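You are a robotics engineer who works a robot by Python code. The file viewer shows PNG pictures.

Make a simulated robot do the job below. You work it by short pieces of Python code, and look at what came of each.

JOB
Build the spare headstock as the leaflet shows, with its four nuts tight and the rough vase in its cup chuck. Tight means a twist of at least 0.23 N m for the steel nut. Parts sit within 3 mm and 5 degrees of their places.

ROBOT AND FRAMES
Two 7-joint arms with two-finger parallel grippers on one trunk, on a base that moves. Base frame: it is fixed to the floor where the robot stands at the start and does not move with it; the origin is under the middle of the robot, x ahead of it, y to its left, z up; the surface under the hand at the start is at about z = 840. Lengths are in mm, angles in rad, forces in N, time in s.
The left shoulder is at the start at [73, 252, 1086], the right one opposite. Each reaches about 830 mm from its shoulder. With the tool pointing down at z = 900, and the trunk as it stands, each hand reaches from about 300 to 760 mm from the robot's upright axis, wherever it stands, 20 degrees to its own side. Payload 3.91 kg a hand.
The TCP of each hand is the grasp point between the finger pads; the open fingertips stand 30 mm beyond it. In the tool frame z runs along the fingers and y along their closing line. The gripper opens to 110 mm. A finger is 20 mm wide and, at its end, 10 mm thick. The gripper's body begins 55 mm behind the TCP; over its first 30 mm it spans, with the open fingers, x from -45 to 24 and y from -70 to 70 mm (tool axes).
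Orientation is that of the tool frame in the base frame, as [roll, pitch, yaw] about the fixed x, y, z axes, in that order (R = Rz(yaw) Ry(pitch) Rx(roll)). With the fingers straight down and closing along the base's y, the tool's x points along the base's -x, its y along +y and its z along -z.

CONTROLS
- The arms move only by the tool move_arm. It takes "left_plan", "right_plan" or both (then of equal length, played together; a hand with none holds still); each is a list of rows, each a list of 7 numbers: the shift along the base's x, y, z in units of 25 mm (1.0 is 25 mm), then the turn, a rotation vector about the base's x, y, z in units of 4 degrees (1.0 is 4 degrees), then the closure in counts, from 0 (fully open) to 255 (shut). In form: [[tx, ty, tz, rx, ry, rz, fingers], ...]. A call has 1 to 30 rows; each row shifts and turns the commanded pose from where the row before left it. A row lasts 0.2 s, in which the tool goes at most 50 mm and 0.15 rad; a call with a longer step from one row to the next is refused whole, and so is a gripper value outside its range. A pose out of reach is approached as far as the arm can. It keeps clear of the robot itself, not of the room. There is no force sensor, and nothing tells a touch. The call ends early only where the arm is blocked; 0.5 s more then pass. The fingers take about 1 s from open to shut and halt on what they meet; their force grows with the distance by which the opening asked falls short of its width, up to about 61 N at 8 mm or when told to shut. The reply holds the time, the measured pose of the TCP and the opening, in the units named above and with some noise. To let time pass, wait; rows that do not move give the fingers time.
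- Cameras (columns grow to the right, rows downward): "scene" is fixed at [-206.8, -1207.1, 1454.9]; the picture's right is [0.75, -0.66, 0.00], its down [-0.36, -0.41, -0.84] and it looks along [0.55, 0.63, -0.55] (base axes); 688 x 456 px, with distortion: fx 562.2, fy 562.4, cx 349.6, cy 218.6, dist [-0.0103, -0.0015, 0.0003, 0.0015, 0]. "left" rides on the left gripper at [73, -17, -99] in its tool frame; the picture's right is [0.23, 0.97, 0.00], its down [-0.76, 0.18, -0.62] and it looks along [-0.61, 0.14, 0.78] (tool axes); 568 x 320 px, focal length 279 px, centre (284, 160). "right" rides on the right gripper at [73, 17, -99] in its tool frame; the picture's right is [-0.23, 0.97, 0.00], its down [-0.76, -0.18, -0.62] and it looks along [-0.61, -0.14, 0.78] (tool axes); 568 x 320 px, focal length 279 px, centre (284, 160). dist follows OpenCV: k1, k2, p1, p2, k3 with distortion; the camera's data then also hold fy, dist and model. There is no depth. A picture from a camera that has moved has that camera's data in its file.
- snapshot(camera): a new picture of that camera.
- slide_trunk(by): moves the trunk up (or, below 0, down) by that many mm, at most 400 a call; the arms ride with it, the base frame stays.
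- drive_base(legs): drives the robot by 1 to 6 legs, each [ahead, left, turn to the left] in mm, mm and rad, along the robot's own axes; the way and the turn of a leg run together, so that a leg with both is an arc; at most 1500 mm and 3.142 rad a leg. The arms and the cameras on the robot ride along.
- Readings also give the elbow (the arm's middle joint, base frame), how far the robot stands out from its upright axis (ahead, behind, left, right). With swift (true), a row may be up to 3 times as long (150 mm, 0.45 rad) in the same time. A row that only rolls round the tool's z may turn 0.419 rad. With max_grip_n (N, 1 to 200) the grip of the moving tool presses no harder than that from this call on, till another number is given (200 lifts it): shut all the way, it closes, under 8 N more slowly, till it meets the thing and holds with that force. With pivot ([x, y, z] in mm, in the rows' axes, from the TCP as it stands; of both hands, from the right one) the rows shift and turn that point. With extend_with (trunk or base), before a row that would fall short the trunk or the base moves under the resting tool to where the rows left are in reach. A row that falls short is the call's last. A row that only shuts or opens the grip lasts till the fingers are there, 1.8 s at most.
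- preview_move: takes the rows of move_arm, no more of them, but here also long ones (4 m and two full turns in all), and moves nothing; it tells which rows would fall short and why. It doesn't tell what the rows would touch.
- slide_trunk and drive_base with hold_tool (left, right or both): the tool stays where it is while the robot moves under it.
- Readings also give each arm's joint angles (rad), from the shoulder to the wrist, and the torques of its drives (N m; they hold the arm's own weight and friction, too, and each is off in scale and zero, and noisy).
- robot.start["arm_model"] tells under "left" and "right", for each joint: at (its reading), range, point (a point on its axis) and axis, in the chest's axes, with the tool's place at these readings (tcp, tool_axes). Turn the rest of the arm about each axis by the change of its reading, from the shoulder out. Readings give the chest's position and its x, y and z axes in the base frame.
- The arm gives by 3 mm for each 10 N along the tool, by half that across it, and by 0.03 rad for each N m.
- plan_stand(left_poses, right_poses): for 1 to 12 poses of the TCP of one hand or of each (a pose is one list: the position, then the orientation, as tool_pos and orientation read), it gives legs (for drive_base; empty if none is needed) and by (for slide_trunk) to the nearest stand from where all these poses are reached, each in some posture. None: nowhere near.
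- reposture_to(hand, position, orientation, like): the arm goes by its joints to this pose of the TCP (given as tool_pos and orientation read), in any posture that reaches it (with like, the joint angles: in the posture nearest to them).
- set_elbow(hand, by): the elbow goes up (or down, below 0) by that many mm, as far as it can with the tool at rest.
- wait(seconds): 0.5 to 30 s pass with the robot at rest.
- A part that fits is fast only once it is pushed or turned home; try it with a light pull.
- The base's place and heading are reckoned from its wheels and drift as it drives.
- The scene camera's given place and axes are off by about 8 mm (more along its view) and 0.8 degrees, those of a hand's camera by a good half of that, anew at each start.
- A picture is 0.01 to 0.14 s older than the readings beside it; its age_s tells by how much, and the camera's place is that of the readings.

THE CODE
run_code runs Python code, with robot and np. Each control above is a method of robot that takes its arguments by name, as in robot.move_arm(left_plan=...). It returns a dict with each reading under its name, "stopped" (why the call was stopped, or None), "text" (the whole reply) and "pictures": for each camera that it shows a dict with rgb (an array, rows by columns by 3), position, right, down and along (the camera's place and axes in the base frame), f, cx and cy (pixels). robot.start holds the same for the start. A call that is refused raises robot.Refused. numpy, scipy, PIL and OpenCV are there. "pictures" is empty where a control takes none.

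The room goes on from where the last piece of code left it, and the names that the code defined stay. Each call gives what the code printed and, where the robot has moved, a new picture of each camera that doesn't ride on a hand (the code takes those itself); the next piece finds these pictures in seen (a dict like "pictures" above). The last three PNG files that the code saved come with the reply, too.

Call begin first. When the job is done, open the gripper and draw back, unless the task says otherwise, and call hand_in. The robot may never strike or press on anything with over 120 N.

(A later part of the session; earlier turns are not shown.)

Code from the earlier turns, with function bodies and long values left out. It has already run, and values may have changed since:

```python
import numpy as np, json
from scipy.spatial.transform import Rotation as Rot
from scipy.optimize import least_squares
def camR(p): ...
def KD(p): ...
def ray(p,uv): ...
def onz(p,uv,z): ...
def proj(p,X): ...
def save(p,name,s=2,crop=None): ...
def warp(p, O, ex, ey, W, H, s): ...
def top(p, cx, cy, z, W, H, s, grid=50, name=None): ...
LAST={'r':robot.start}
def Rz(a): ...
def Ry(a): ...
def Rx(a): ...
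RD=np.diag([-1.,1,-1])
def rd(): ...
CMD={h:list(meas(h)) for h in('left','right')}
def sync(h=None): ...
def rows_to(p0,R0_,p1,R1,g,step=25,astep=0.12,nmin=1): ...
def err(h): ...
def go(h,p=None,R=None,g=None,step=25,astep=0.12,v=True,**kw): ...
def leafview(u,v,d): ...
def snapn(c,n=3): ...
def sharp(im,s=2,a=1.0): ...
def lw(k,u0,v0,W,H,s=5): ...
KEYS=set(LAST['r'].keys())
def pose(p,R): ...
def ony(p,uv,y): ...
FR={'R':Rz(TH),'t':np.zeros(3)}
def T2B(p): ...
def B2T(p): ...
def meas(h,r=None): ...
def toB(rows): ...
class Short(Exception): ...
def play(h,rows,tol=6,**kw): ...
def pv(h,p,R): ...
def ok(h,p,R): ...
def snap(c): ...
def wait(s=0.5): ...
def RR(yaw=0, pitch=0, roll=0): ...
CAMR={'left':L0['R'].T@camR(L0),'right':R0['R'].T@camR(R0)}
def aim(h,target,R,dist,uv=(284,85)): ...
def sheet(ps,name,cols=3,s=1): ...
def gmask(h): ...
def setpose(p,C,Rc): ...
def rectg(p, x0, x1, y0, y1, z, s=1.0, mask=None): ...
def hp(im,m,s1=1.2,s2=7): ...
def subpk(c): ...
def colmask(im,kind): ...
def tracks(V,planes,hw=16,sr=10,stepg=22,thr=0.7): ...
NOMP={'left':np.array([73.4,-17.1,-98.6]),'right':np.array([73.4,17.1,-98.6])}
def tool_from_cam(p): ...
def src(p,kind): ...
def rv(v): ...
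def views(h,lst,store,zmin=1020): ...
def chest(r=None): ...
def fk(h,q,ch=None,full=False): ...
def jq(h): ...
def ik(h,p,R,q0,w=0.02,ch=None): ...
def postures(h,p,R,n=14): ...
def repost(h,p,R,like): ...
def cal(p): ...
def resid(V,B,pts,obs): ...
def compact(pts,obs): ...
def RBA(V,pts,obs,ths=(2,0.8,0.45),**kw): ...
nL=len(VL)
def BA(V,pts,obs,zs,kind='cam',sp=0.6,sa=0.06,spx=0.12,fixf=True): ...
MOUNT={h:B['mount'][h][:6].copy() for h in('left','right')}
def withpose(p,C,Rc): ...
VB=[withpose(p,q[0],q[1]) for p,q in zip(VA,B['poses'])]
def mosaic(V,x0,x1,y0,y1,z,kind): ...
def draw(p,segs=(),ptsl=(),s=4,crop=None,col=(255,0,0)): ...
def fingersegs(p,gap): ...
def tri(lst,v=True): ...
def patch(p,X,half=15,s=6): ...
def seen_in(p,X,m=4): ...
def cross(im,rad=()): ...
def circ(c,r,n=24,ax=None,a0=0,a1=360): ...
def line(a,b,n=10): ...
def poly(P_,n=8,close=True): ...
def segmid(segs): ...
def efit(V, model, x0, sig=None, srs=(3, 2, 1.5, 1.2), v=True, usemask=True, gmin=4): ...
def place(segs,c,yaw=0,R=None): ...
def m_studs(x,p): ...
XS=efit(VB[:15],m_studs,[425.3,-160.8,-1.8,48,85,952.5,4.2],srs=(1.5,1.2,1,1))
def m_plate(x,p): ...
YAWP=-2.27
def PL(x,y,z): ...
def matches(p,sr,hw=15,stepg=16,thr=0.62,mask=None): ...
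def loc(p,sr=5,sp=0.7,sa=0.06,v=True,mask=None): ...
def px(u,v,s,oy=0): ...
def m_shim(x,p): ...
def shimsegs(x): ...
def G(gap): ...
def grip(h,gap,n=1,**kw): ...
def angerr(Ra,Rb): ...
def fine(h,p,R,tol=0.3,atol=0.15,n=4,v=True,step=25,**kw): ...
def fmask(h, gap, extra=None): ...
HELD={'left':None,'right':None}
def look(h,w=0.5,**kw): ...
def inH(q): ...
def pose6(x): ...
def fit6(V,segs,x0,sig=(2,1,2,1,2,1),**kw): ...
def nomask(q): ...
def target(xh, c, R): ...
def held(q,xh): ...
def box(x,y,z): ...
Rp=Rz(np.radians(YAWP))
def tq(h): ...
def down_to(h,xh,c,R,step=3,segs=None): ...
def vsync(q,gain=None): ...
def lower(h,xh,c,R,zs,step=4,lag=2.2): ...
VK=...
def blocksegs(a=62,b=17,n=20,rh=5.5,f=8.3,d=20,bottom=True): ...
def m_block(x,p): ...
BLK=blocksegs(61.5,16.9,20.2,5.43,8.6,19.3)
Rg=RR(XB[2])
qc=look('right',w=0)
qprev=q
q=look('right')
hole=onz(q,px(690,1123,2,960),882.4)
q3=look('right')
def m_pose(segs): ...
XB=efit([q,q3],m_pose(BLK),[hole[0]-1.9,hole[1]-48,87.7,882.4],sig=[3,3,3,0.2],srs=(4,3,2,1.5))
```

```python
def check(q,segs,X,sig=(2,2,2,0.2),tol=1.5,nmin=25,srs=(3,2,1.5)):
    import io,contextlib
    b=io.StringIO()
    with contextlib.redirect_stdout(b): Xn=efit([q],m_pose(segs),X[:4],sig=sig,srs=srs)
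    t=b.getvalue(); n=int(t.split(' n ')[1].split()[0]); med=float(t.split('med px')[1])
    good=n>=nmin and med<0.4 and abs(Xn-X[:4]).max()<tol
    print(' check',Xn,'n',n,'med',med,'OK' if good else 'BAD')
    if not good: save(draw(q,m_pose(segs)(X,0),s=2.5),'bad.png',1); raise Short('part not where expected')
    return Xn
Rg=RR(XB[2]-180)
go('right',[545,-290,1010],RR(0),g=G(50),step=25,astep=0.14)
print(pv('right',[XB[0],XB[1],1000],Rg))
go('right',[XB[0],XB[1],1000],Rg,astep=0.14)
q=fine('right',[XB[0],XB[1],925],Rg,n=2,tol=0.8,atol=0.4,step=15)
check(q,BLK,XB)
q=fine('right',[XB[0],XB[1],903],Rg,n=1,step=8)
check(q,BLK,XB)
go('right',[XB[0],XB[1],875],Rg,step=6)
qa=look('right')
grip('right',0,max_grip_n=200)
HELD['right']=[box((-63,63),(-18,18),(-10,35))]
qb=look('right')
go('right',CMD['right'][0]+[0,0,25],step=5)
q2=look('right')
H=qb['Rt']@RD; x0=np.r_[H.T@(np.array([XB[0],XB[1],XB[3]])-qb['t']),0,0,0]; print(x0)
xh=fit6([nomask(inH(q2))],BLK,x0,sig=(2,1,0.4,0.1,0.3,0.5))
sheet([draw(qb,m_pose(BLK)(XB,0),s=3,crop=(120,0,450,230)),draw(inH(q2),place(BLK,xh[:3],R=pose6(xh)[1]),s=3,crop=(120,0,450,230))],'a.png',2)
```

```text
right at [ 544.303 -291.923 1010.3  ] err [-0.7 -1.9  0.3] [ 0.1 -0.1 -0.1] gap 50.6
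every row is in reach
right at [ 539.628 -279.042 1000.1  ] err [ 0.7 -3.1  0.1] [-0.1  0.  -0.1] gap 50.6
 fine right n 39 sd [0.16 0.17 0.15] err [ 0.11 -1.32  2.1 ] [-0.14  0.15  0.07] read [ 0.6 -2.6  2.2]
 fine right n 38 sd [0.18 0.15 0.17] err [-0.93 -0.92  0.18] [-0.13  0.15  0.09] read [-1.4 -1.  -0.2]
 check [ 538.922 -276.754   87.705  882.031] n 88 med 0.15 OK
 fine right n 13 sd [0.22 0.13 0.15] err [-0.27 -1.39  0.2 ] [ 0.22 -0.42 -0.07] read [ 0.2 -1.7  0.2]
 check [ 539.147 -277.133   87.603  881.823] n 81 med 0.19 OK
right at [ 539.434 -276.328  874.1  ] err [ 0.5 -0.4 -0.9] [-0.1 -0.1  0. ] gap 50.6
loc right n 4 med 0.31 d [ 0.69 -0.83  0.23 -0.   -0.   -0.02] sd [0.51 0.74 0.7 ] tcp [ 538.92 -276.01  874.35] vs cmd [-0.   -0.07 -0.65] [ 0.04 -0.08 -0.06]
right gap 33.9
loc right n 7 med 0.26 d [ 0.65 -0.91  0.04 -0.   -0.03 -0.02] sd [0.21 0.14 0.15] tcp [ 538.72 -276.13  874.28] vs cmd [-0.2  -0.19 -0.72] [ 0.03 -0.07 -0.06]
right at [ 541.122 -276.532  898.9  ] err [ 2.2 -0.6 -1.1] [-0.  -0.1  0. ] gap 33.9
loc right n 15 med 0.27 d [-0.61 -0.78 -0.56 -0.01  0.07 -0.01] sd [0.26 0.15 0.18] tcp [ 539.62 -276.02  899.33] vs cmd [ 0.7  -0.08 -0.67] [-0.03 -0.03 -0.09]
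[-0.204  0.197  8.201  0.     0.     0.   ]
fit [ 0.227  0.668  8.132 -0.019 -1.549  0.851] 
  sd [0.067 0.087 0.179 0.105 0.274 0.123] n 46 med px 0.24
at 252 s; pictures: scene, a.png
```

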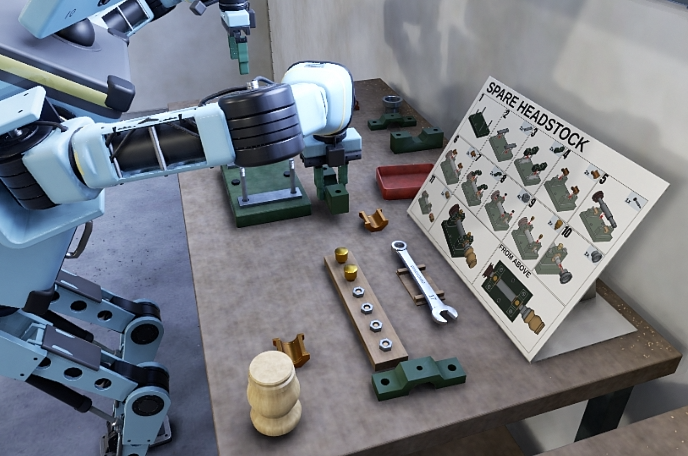

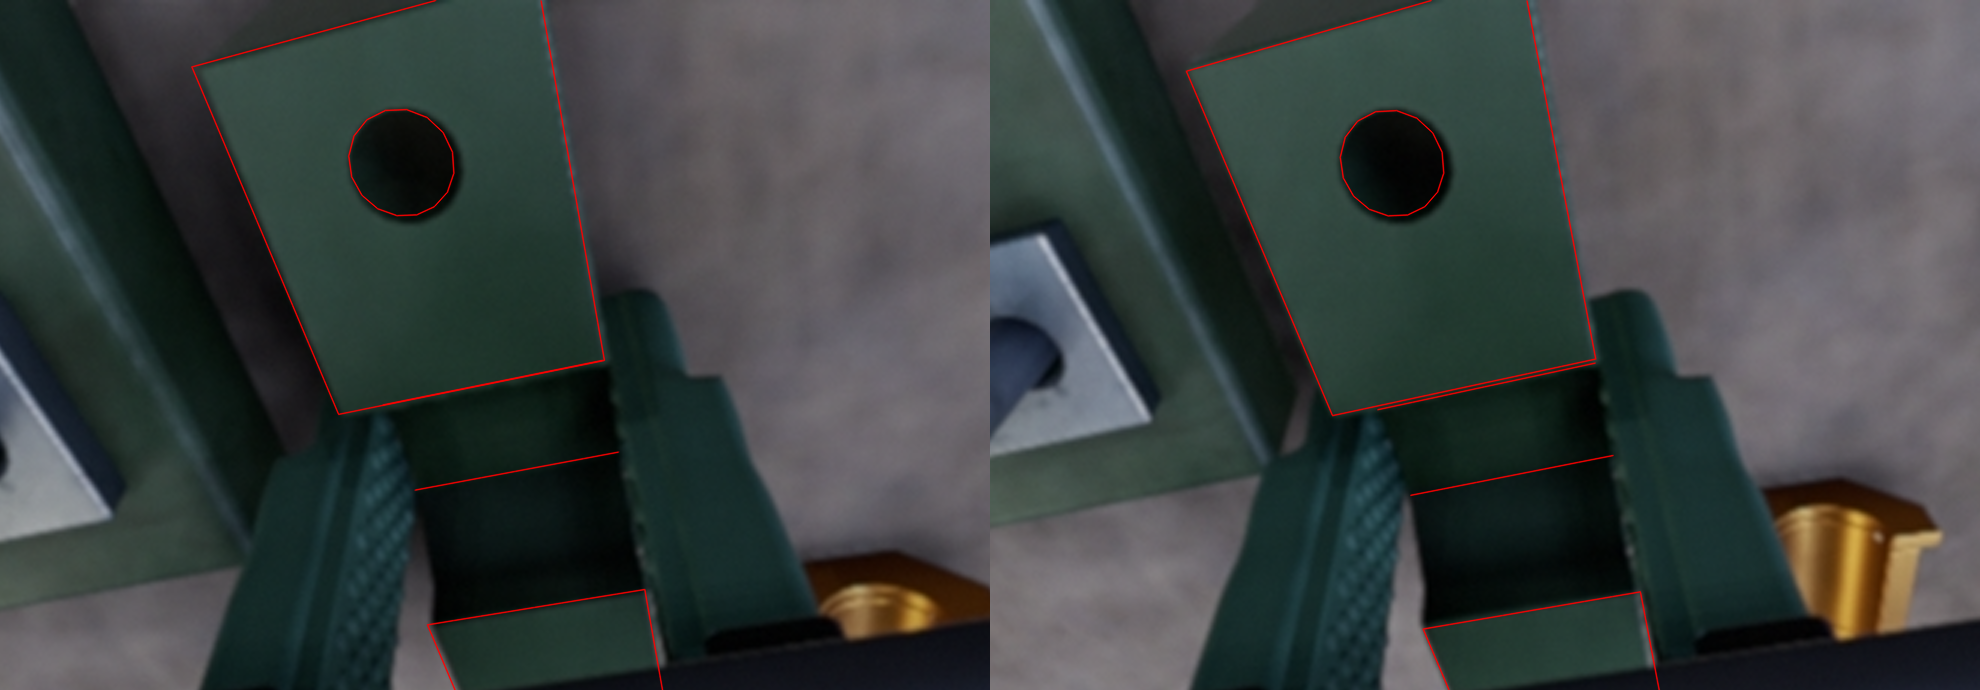

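```python
go('right',[539,-276,1010],step=20)
go('right',[470,-260,1010],RR(YAWP),step=15,astep=0.1)
q3=look('right'); vsync(q3)
def m_bh(x,p): return place(blocksegs(*x[4:],bottom=False),[x[0],x[1],x[3]],x[2])
xx=efit([nomask(inH(p)) for p in(qb,q2,q3)],m_bh,[0.2,0.7,0,8.1,61.5,17,20.2,5.7],sig=[1,1,0.2,0.05,1,0.3,1,1],gmin=2)
save(draw(inH(q3),m_bh(xx,0),s=4,crop=(120,0,450,230)),'a.png',1)
for p_,R_ in [([430,-60,960],RR(-70,40)),([400,-60,960],RR(-60,40)),([380,-80,960],RR(-50,40))]:
    print(pv('left',p_,R_)[:150])
print(jq('left'))
```

```text
right at [ 540.279 -275.464 1010.2  ] err [1.3 0.5 0.2] [-0.  -0.3  0. ] gap 33.9
right at [ 470.483 -261.992 1008.8  ] err [ 0.5 -2.  -1.2] [0.1 0.1 0. ] gap 33.9
loc right n 159 med 0.16 d [ 0.25 -0.88 -0.21 -0.1  -0.02 -0.05] sd [0.11 0.1  0.06] tcp [ 471.3  -260.6  1009.17] vs cmd [ 1.3  -0.6  -0.83] [-0.03  0.14 -0.12]
fit [ 0.27   0.619  0.186  8.21  61.629 16.884 20.066  5.916] 
  sd [0.043 0.04  0.047 0.085 0.046 0.036 0.039 0.019] n 164 med px 0.14
every row is in reach
every row is in reach
left hand would fall short: row 5 (row 5: joint 4 at its end (1 is at the shoulder); short by 12.0 mm and 0.052 rad; the last pose is in reach with th
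[ 2.365  0.956 -1.417  1.96  -1.281  1.852 -2.086]
at 257 s; pictures: scene, a.png
```

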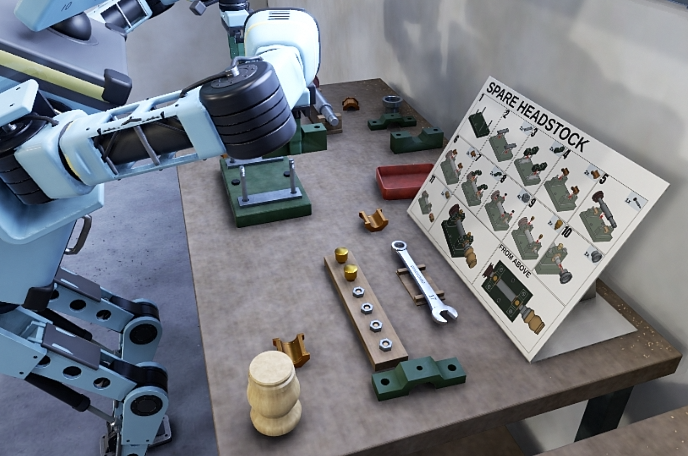

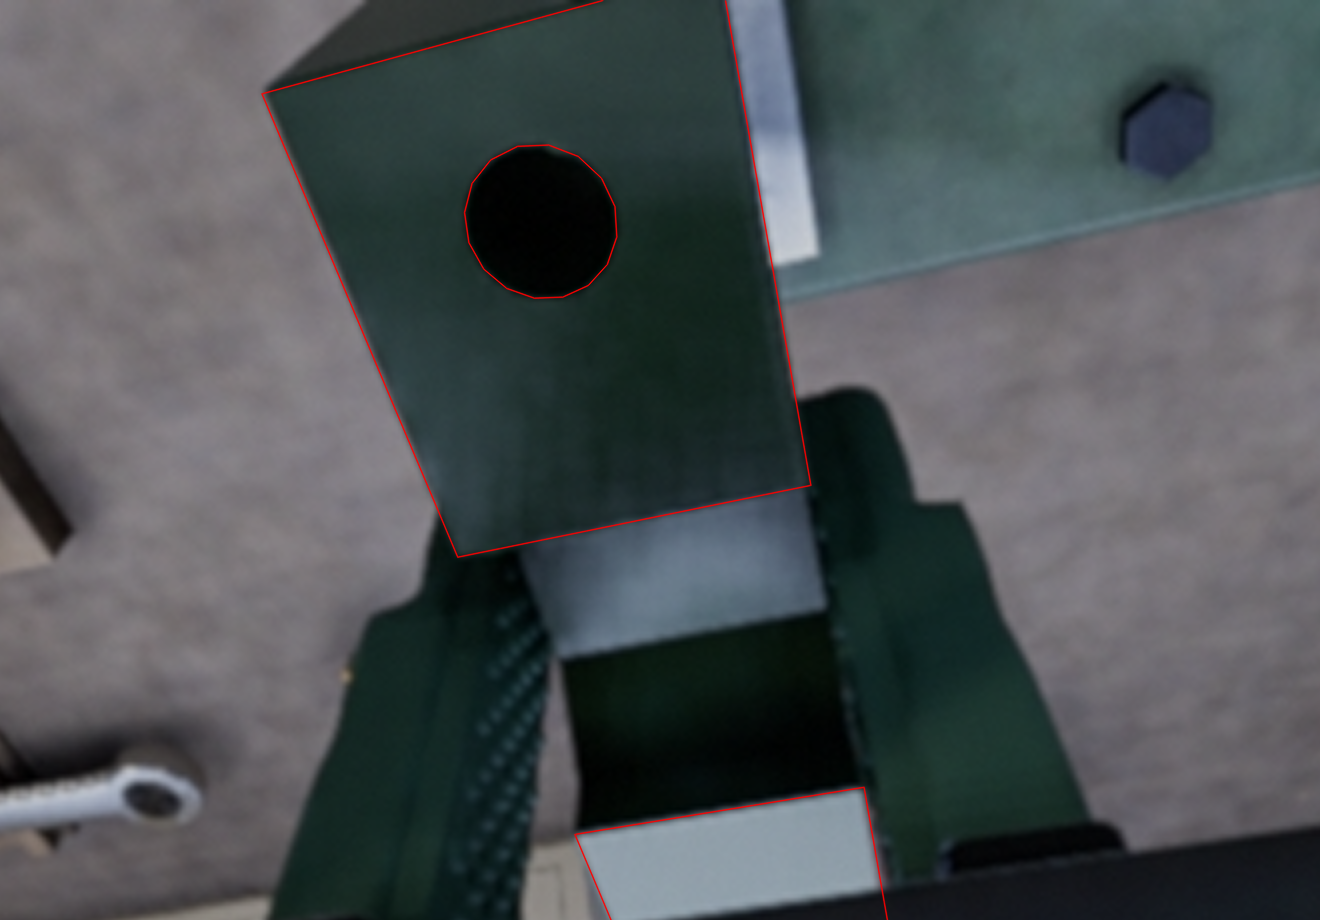

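```python
BLK=blocksegs(61.6,16.9,20.1,5.9,8.5,19.6)
xh=np.array([0.27,0.62,8.2,0,0,0.15])
p_,R_=target(xh,PL(0,-85,1010),Rp); q=fine('right',p_,R_,n=1,step=15)
p_,R_=target(xh,PL(0,-85,997),Rp); q=fine('right',p_,R_,tol=0.6,atol=0.3,n=4,step=6)
qs,good=lower('right',xh,PL(0,-85,0),Rp,[992,987,975,950,925,918])
sheet([draw(q,m_studs(XS,0),s=2,crop=(120,0,450,230)) for q in qs[-4:]],'a.png',2)
```

```text
fine right n 153 sd [0.11 0.1  0.07] err [0.72 1.11 0.48] [-0.02  0.19 -0.  ] read [-0.6  0.7  0.6]
 fine right n 129 sd [0.13 0.1  0.09] err [0.15 0.33 0.62] [-0.05  0.22 -0.01] read [ 0.2 -0.7  0.3]
 fine right n 126 sd [0.11 0.1  0.08] err [-0.52  0.39  0.12] [-0.04  0.17 -0.  ] read [-0.1  0.1  0.9]
n 116 err [-0.45 -0.54 -0.47] [ 0.11 -0.19 -0.01] read [-0.7 -0.4 -0.9] tq [18.67 -0.52 11.12 -2.81  0.04  0.08 -0.01] gap 33.9
n 113 err [-0.83 -0.3  -0.44] [ 0.13 -0.17  0.01] read [-0.9 -1.2 -1. ] tq [18.93 -0.14 11.19 -2.78  0.09  0.06 -0.04] gap 33.9
n 95 err [-0.04 -0.75 -0.29] [ 0.13 -0.15 -0.02] read [-0.6 -1.1 -1. ] tq [18.29 -0.46 11.08 -2.29 -0.01  0.11  0.02] gap 33.9
n 70 err [ 0.35 -0.92 -0.64] [ 0.16 -0.14  0.03] read [ 0.5 -0.4 -1.3] tq [18.87  0.02 11.25 -1.86  0.08  0.   -0.02] gap 33.9
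n 48 err [ 0.09 -0.75 -0.15] [ 0.25 -0.1   0.08] read [ 1.2 -1.  -0.9] tq [19.2   0.36 11.3  -1.27  0.07 -0.02 -0.01] gap 33.9
n 52 err [ 0.6  -0.65  3.  ] [0.09 0.05 0.08] read [-0.3 -1.6  1.4] tq [15.9  -0.64  8.06 -0.48 -0.11  0.17  0.03] gap 33.9
LAG at 918
at 271 s; pictures: scene, a.png
```

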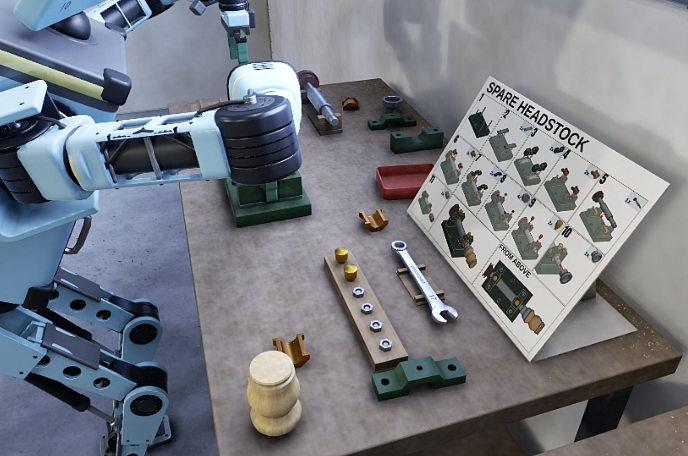

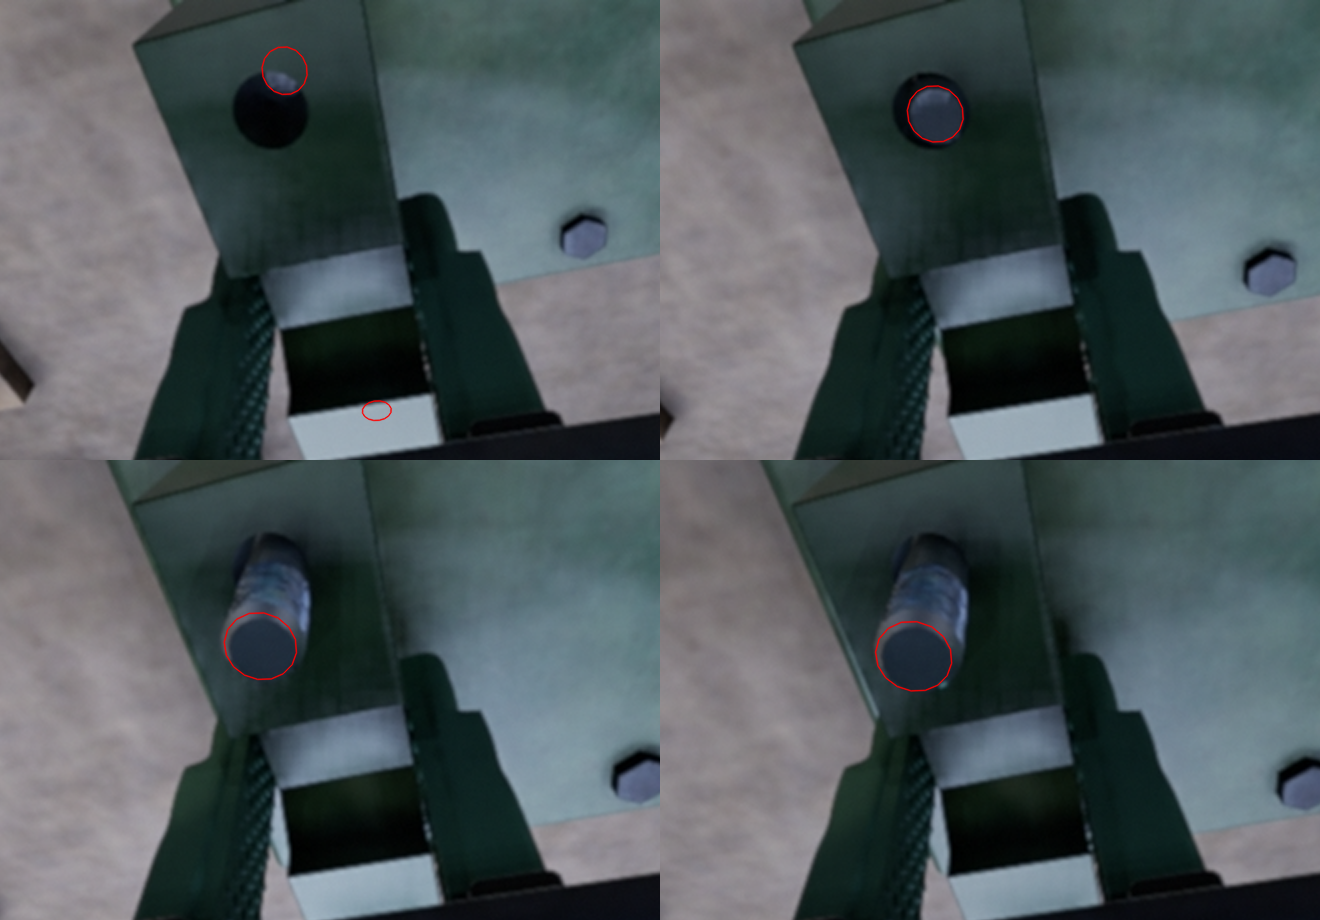

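```python
for sy,V in((85,[VK[0],q3]),(-85,[VK[1],q3])):
    pass
x=efit([VK[1],check_q] if 'check_q' in globals() else [VK[1]],m_shim,[*PL(0,-85,0)[:2],YAWP,877.5,62.2,16.95,6],sig=[1,1,1,3,.01,.01,.01])
go('left',[430,-10,1010],RR(-65,25),step=25)
ql=look('left')
x=efit([ql,VK[0]],m_shim,[*PL(0,85,0)[:2],YAWP,877.5,62.2,16.95,6],sig=[1,1,1,3,.01,.01,.01])
segs=[line(PL(-62,-68,z),PL(62,-68,z)) for z in(871,879,920.4)]
save(draw(ql,segs+shimsegs(x),s=4,crop=(120,0,450,230)),'a.png',1)
```

```text
fit [ 421.705 -245.686   -2.039  878.932   62.2     16.95     6.   ] 
  sd [0.139 0.715 0.209 0.927 0.01  0.01  0.01 ] n 20 med px 0.05
left at [ 431.566  -10.12  1010.   ] err [ 1.6 -0.1 -0. ] [ 0.3 -0.1  0. ] gap 109.5
loc left n 47 med 0.14 d [ 0.92 -0.3  -0.12 -0.04  0.06  0.07] sd [0.23 0.18 0.2 ] tcp [ 431.22   -9.47 1010.49] vs cmd [1.22 0.53 0.49] [ 0.28 -0.19 -0.05]
fit [427.665 -76.112  -1.992 878.467  62.199  16.951   6.   ] 
  sd [0.064 0.099 0.13  0.111 0.01  0.01  0.01 ] n 55 med px 0.07
at 274 s; pictures: scene, a.png
```

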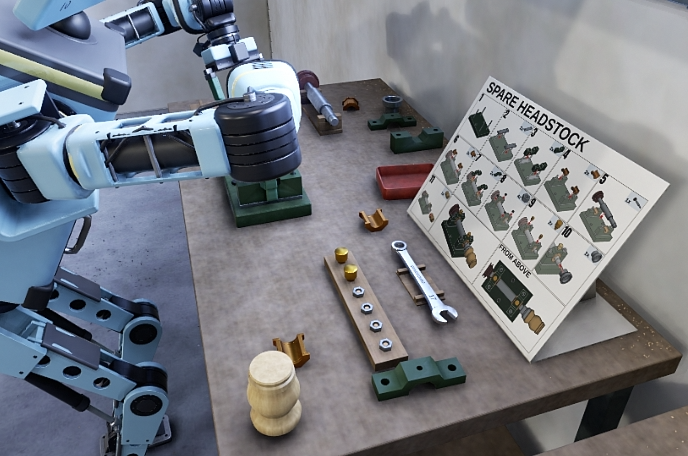

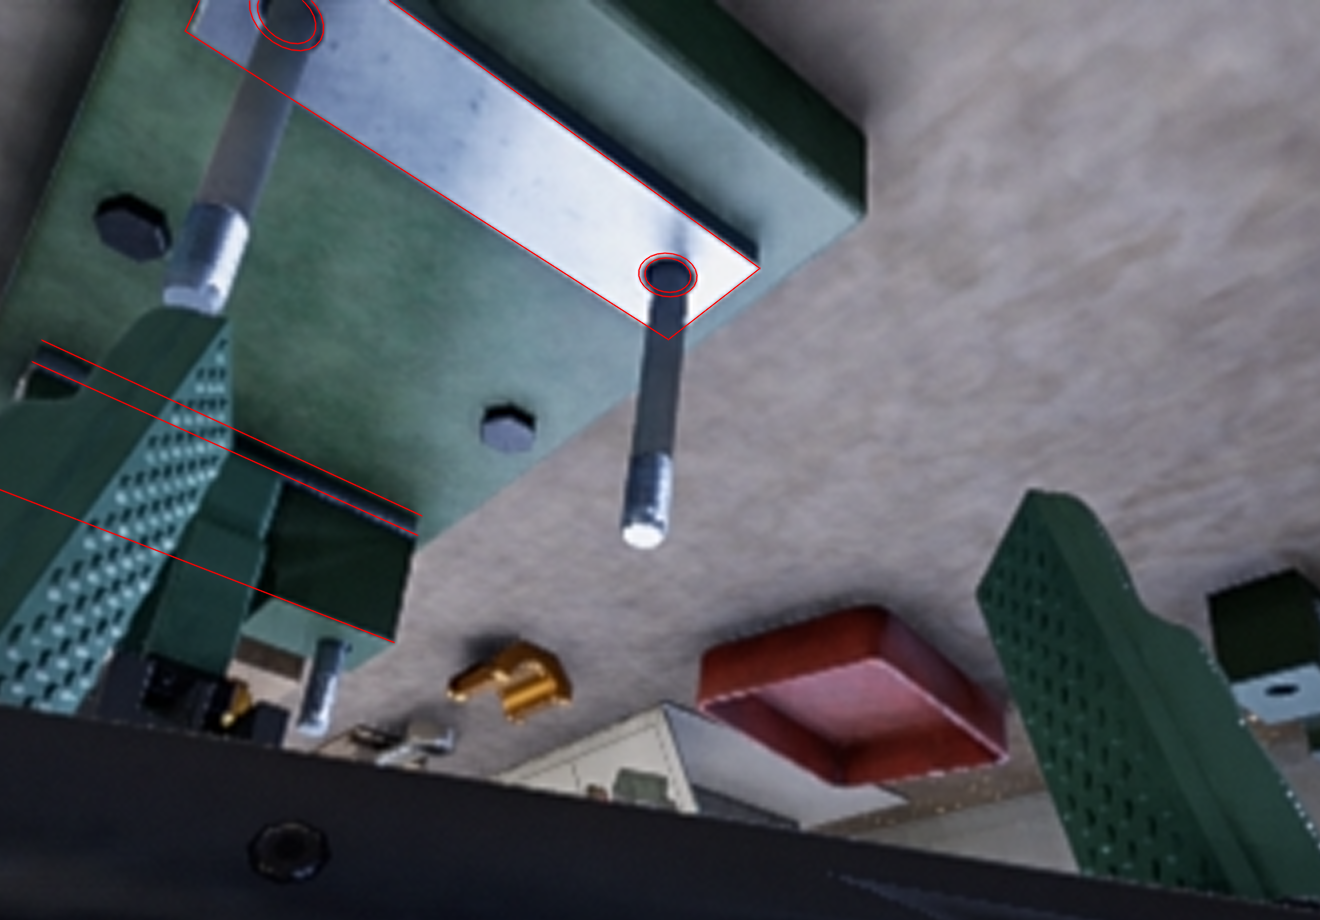

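```python
go('right',CMD['right'][0]+[0,0,2],step=3)
grip('right',52); HELD['right']=None
go('right',CMD['right'][0]+[0,0,100],step=15)
go('left',[480,80,1050],RR(0),step=30)
go('right',[400,-250,1040],step=20,g=0)
q=look('right'); vsync(q)
XBR=efit([q,ql],m_pose(BLK),[*PL(0,-85,0)[:2],YAWP,920.6],sig=[2,2,2,2]); print(PL(0,-85,0))
def poseB(p,R): return pose(T2B(p),FR['R']@R)
def stand(**kw):
    r=robot.plan_stand(**{k+'_poses':[poseB(*x) for x in v] for k,v in kw.items()}); return r['text'].replace('\n',' ')
for nm,p_ in(('block',[815,-75,875]),('cap',[805,70,875]),('shellB',[750,210,875]),('chuck',[840,140,885])):
    for h in('left','right'):
        print(nm,h,stand(**{h:[(p_,RR(0)),(np.array(p_)+[0,0,100],RR(0))]}))
    print('   ',pv('left',p_,RR(0)))
print(LAST['r']['text'])
```

```text
right at [ 420.821 -246.503  911.4  ] err [-0.8 -0.6 -0.4] [ 0.1 -0.6  0.2] gap 33.8
right gap 51.9
right at [ 420.971 -246.338 1010.   ] err [-0.7 -0.4 -1.8] [ 0.1 -0.5  0.2] gap 51.9
left at [ 479.412   80.838 1050.5  ] err [-0.6  0.8  0.5] [0.1 0.1 0.3] gap 109.5
right at [ 400.003 -250.073 1040.5  ] err [ 0.  -0.1  0.5] [ 0.1 -0.4 -0.3] gap 109.9
loc right n 157 med 0.18 d [ 0.12 -0.27  0.   -0.08 -0.05 -0.02] sd [0.14 0.11 0.13] tcp [ 399.26 -249.39 1039.61] vs cmd [-0.74  0.61 -0.39] [-0.05 -0.38 -0.28]
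fit [ 421.865 -245.862   -1.903  920.747] 
  sd [0.1   0.087 0.101 0.19 ] n 132 med px 0.31
[ 421.933 -245.283    0.   ]
block left legs: [[75.0, 0.0, 0.0], [0.0, 0.0, -1.047]] by: 0.0
block right legs: [[75.0, 75.0, 0.0], [0.0, 0.0, 1.047]] by: 0.0
    left hand would fall short: row 5, 6, 7 (row 5: the arm is stretched; short by 24.0 mm and 0.0 rad; no clear posture reaches the last pose from here; it does with the base 200.0 mm ahead and 0.0 to the left; with extend_with the robot looks for a place from which the rows are in reach)
cap left legs: [[150.0, 0.0, 0.0], [0.0, 0.0, -0.262]] by: 0.0
cap right legs: [[75.0, 75.0, 0.0], [0.0, 0.0, 1.047]] by: 0.0
    left hand would fall short: row 6, 7 (row 6: joint 7 at its end (1 is at the shoulder); short by 52.0 mm and 0.0 rad; no clear posture reaches the last pose from here; it does with the base 200.0 mm ahead and 0.0 to the left; with extend_with the robot looks for a place from which the rows are in reach)
shellB left legs: [[150.0, 0.0, 0.0], [0.0, 0.0, -0.262]] by: 0.0
shellB right legs: [[75.0, 150.0, 0.0], [0.0, 0.0, 1.047]] by: 0.0
    left hand would fall short: row 6 (row 6: joint 7 at its end (1 is at the shoulder); short by 58.0 mm and 0.0 rad; no clear posture reaches the last pose from here; it does with the base 100.0 mm ahead and 0.0 to the left; it does with the tool turned by [-0.192, -0.489, 0.0] rad about the base axes; with extend_with the robot looks for a place from which the rows are in reach)
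chuck left legs: [[150.0, 75.0, 0.0], [0.0, 0.0, -0.524]] by: 100.0
chuck right legs: [[75.0, 300.0, 0.0], [0.0, 0.0, 1.047]] by: 0.0
    left hand would fall short: row 5, 6, 7 (row 5: joint 7 at its end (1 is at the shoulder); short by 25.0 mm and 0.0 rad; no clear posture reaches the last pose from here; it does with the base 200.0 mm ahead and 0.0 to the left; with extend_with the robot looks for a place from which the rows are in reach)
time: 281.0
left_tool_pos: [476.4, -99.2, 1051.0]
left_orientation: [3.14, -0.001, 2.77]
left_finger_gap: 109.5
left_joint angles: [2.363, 0.785, -1.431, 1.836, -1.304, 1.829, -2.037]
left_joint torques: [15.81, -0.09, 8.16, -1.9, 0.17, -0.26, -0.05]
left_elbow: [420.3, 191.9, 1152.8]
right_tool_pos: [282.6, -377.6, 1040.3]
right_orientation: [3.139, 0.007, 2.724]
right_finger_gap: 109.9
right_joint angles: [2.531, 0.602, -1.581, 2.058, 1.979, -1.607, 1.501]
right_joint torques: [13.99, -1.06, 7.61, -2.36, 0.06, 0.08, -0.04]
right_elbow: [113.0, -638.3, 1204.4]
trunk travel left (down, up): [-350.0, 164.0]
robot x, y, heading: [-48.1, -127.4, -0.38]
stands out: [530.0, 306.0, 536.0, 477.0]
chest position: [2.4, -144.8, 1096.6]
chest axes: [[0.7993, -0.3158, -0.5112], [0.3675, 0.93, 0.0], [0.4755, -0.1879, 0.8594]]
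at 281 s; pictures: scene
```

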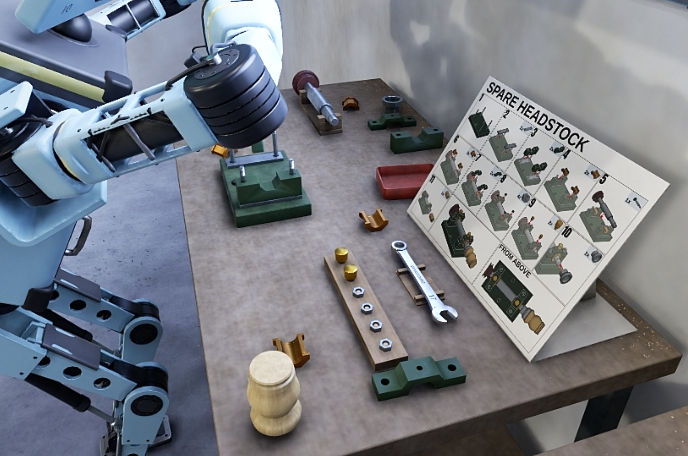

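```python
print(onz(VB[12],[[467,205],[540,180],[505,168],[500,218]],0), onz(VB[14],[[487,85],[560,50],[560,95]],0))
im=[top(VB[i],0,-100,0,1600,1400,0.45,200) for i in (6,12,13,nL+6)]
sheet(im,'a.png',2)
```

```text
[[-643.593  561.758    0.   ]
 [-956.519  351.581    0.   ]
 [-731.037  324.63     0.   ]
 [-871.875  606.203    0.   ]] [[ -650.972   593.673     0.   ]
 [ -783.931   337.418     0.   ]
 [-1050.871   548.321     0.   ]]
at 281 s; pictures: a.png
```

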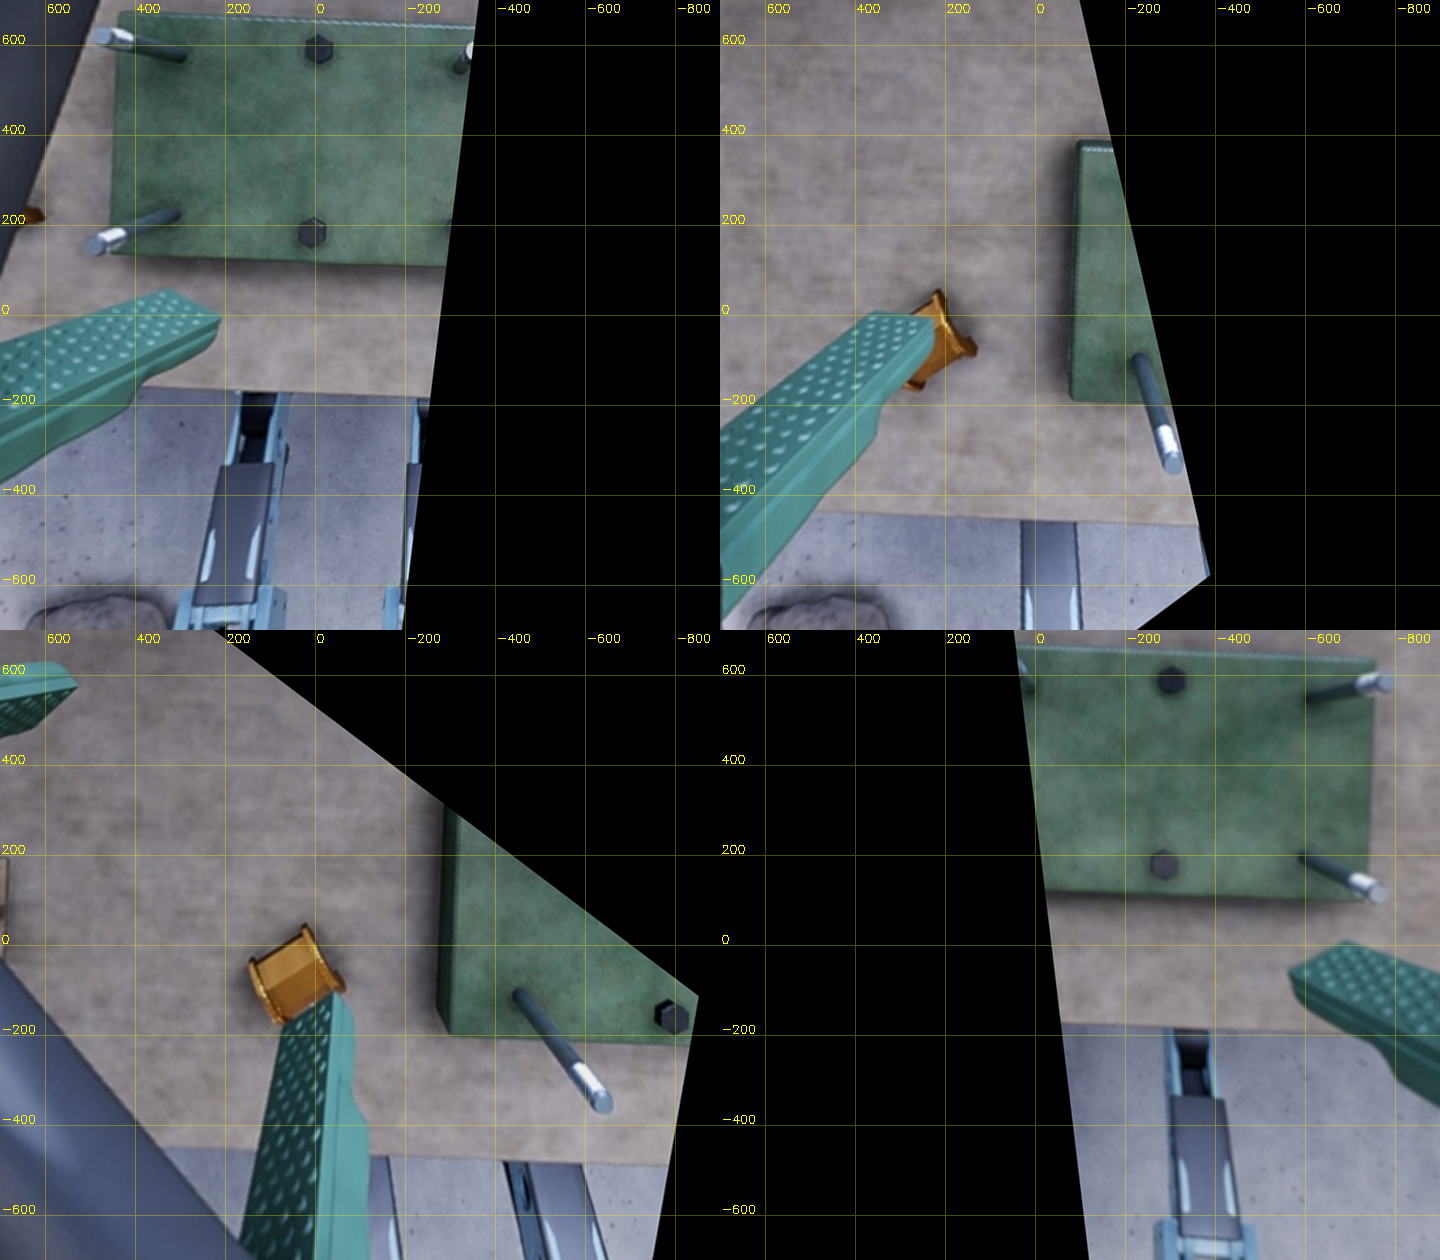

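```python
def loc(p,sr=5,sp=0.7,sa=0.06,v=True,mask=None):
    pr=np.r_[np.ones(3)*sp,np.ones(3)*sa]
    p0=cal(p); q=p0; d=np.zeros(6); n=0; sd=pr.copy(); med=0
    def mk(d):
        Rd_=rv(np.radians(d[3:])); return p0['t']+d[:3]+Rd_@(p0['position']-p0['t']),Rd_@camR(p0)
    for k,s_ in enumerate((sr,3)):
        X,UV=matches(q,s_,mask=mask)
        if len(X)<4: break
        def f(d):
            C,Rc=mk(d); c=(X-C)@Rc; return np.r_[((c[:,:2]/c[:,2:]*279.3+[284,160]-UV)/0.25).ravel(),d/pr]
        def loss(fs):
            def L(z):
                o=np.empty((3,len(z))); o[0]=fs**2*np.log1p(z/fs**2); o[1]=1/(1+z/fs**2); o[2]=0
                o[0,-6:]=z[-6:]; o[1,-6:]=1; return o
            return L
        for fs in((20,6,1) if k==0 else (1,)):
            s=least_squares(f,d,loss=loss(fs)); d=s.x
        q=withpose(p0,*mk(d)); e=np.linalg.norm(s.fun[:-6].reshape(-1,2),axis=1)*.25; n=(e<0.6).sum(); med=np.median(e)
        sd=np.sqrt(np.diag(np.linalg.pinv(s.jac.T@s.jac)))
    q['n']=n; q['d']=d; q['sd']=sd
    if v: print('loc',p['cam'],'n',n,'med %.2f'%med,'d',d.round(2),'sd',sd[:3].round(2),'tcp',q['t'].round(2),'vs cmd',(q['t']-p0['cmd'][0]).round(2),np.degrees(Rot.from_matrix(q['Rt']@p0['cmd'][1].T).as_rotvec()).round(2))
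    return q
def basepose():
    x,y,a=LAST['r']['robot x, y, heading']; p=B2T([x,y,0]); return p[0],p[1],np.degrees(a-np.arctan2(FR['R'][1,0],FR['R'][0,0]))
def drive(X,Y,hd,turn_first=False):
    x,y,a=basepose(); da=float(np.radians(hd-a)); legs=[]
    d=Rz(np.radians(hd if turn_first else a)).T@np.array([X-x,Y-y,0])
    if np.linalg.norm(d)>5: legs.append([float(d[0]),float(d[1]),0])
    if abs(da)>0.01: legs.insert(0 if turn_first else len(legs),[0,0,da])
    r=robot.drive_base(legs=legs); LAST['r']=r; sync()
    print('drive',legs,r['stopped'],[l for l in r['text'].split('\n') if l.split(':')[0] not in KEYS],np.round(basepose(),1))
def reloc(h,sr=16):
    q=look(h,sr=sr,sp=np.array([10,10,0.7]),sa=np.array([.06,.06,1.0]))
    if q['n']<15: raise Short('reloc failed')
    d=q['d']; t0=cal(q)['t']; Rc=Rz(np.radians(d[5])); tc=t0+[d[0],d[1],0]-Rc@t0   # true = Rc@old + tc
    FR['R']=FR['R']@Rc.T; FR['t']=FR['t']-FR['R']@tc
    for k in CMD: CMD[k]=[Rc@CMD[k][0]+tc,Rc@CMD[k][1]]
    return q
go('right',[400,-380,1080],RR(0),step=30)
go('left',[420,230,1060],RR(45),step=35)
print(jq('left'),basepose())
drive(30,-134,-52)
print(CMD['left'][0])
q=reloc('left'); save(q,'a.png',2)
```

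```text
right at [ 400.944 -381.637 1079.   ] err [ 0.9 -1.6 -1. ] [ 0.1 -0.4 -0.1] gap 109.9
left at [ 419.727  233.056 1058.8  ] err [-0.3  3.1 -1.2] [-0.1  0.  -0. ] gap 109.5
[ 2.48   1.239 -1.501  1.99  -1.271  1.901 -1.545] (np.float64(1.2261953899924258), np.float64(-136.1721940958049), np.float64(-0.5723962149712817))
drive [[28.75066846118105, 2.4595369401559877, 0], [0, 0, -0.8975810124598492]] None [] [  26.8 -130.7  -51.9]
[ 576.174 -231.402 1060.5  ]
loc left n 152 med 0.22 d [ 0.93  3.46 -0.17 -0.05 -0.01  0.2 ] sd [0.14 0.13 0.1 ] tcp [ 576.69 -228.4  1060.53] vs cmd [0.52 3.   0.03] [-0.03 -0.03  0.05]
at 288 s; pictures: scene, a.png
```

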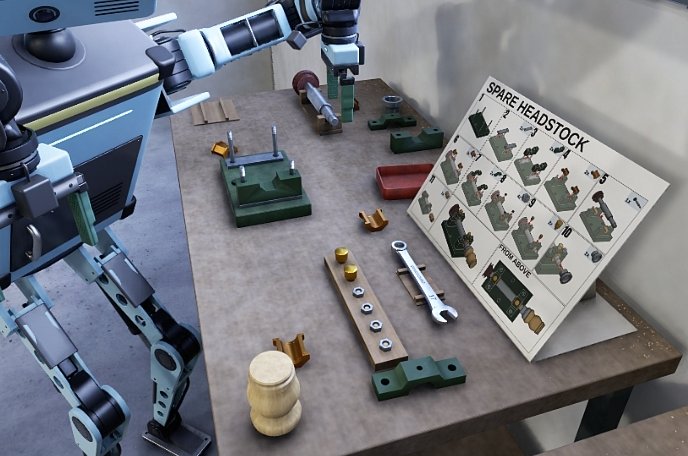

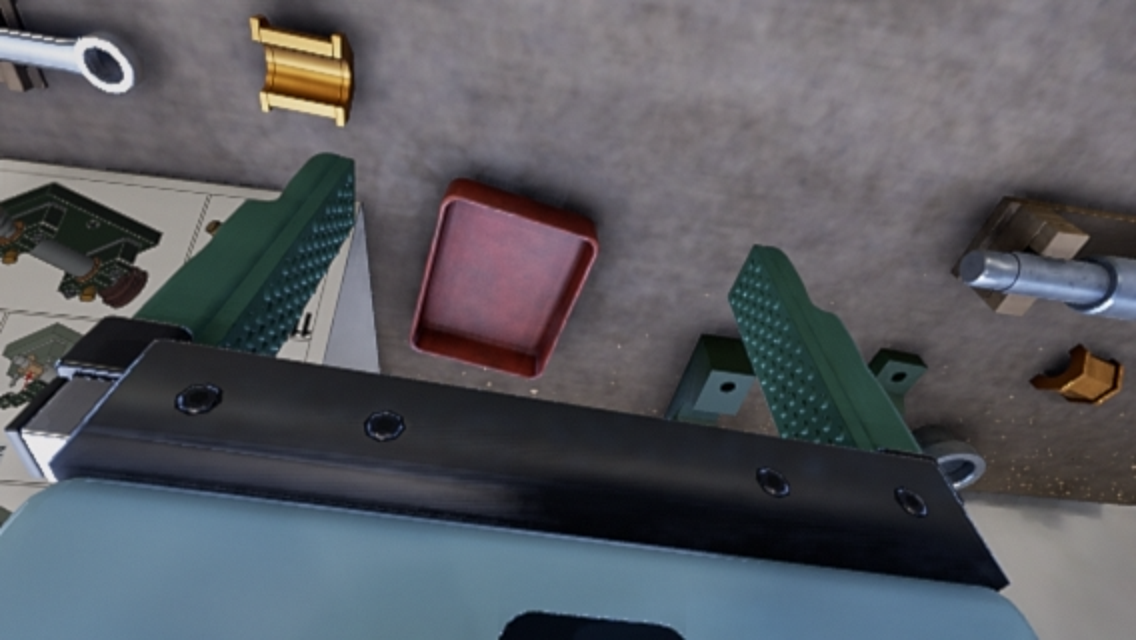

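```python
VF=[]
for p_,R_ in [([720,-70,1030],RR(0,0)),([770,-120,1010],RR(45,0)),([760,40,1020],RR(0,0)),([780,100,1020],RR(20,-5))]:
    o=pv('left',p_,R_); print(o[:140])
    if o.startswith('every'): go('left',p_,R_,step=30); VF.append(look('left'))
sheet([p['rgb'][:220] for p in VF],'a.png',1,2.2)
```

```text
every row is in reach
left at [ 719.177  -69.47  1029.4  ] err [-0.8  0.5 -0.6] [ 0.1  0.1 -0.2] gap 109.5
loc left n 29 med 0.34 d [-1.71 -0.33  0.91 -0.02  0.04  0.08] sd [0.2  0.2  0.21] tcp [ 719.7   -69.54 1028.45] vs cmd [-0.3   0.46 -1.55] [ 0.22 -0.01 -0.12]
every row is in reach
left at [ 770.367 -121.154 1009.4  ] err [ 0.4 -1.2 -0.6] [ 0.1 -0.1 -0. ] gap 109.5
loc left n 119 med 0.21 d [-1.04 -0.28 -0.74  0.02 -0.01  0.15] sd [0.14 0.07 0.15] tcp [ 769.45 -120.38 1009.95] vs cmd [-0.55 -0.38 -0.05] [ 0.08 -0.34 -0.14]
every row is in reach
left at [ 759.065   39.499 1020.7  ] err [-0.9 -0.5  0.7] [-0.1 -0.3 -0.2] gap 109.5
loc left n 33 med 0.21 d [-1.23 -0.22  1.23  0.06  0.04  0.05] sd [0.18 0.14 0.1 ] tcp [ 758.11   38.73 1020.91] vs cmd [-1.89 -1.27  0.91] [ 0.18 -0.23 -0.  ]
every row is in reach
left at [ 779.695   97.851 1019.4  ] err [-0.3 -2.1 -0.6] [-0.3  0.1  0.1] gap 109.5
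loc left n 0 med 0.00 d [0. 0. 0. 0. 0. 0.] sd [0.7 0.7 0.7] tcp [ 779.15   98.48 1020.59] vs cmd [-0.85 -1.52  0.59] [-0.22  0.04 -0.08]
at 297 s; pictures: scene, a.png
```

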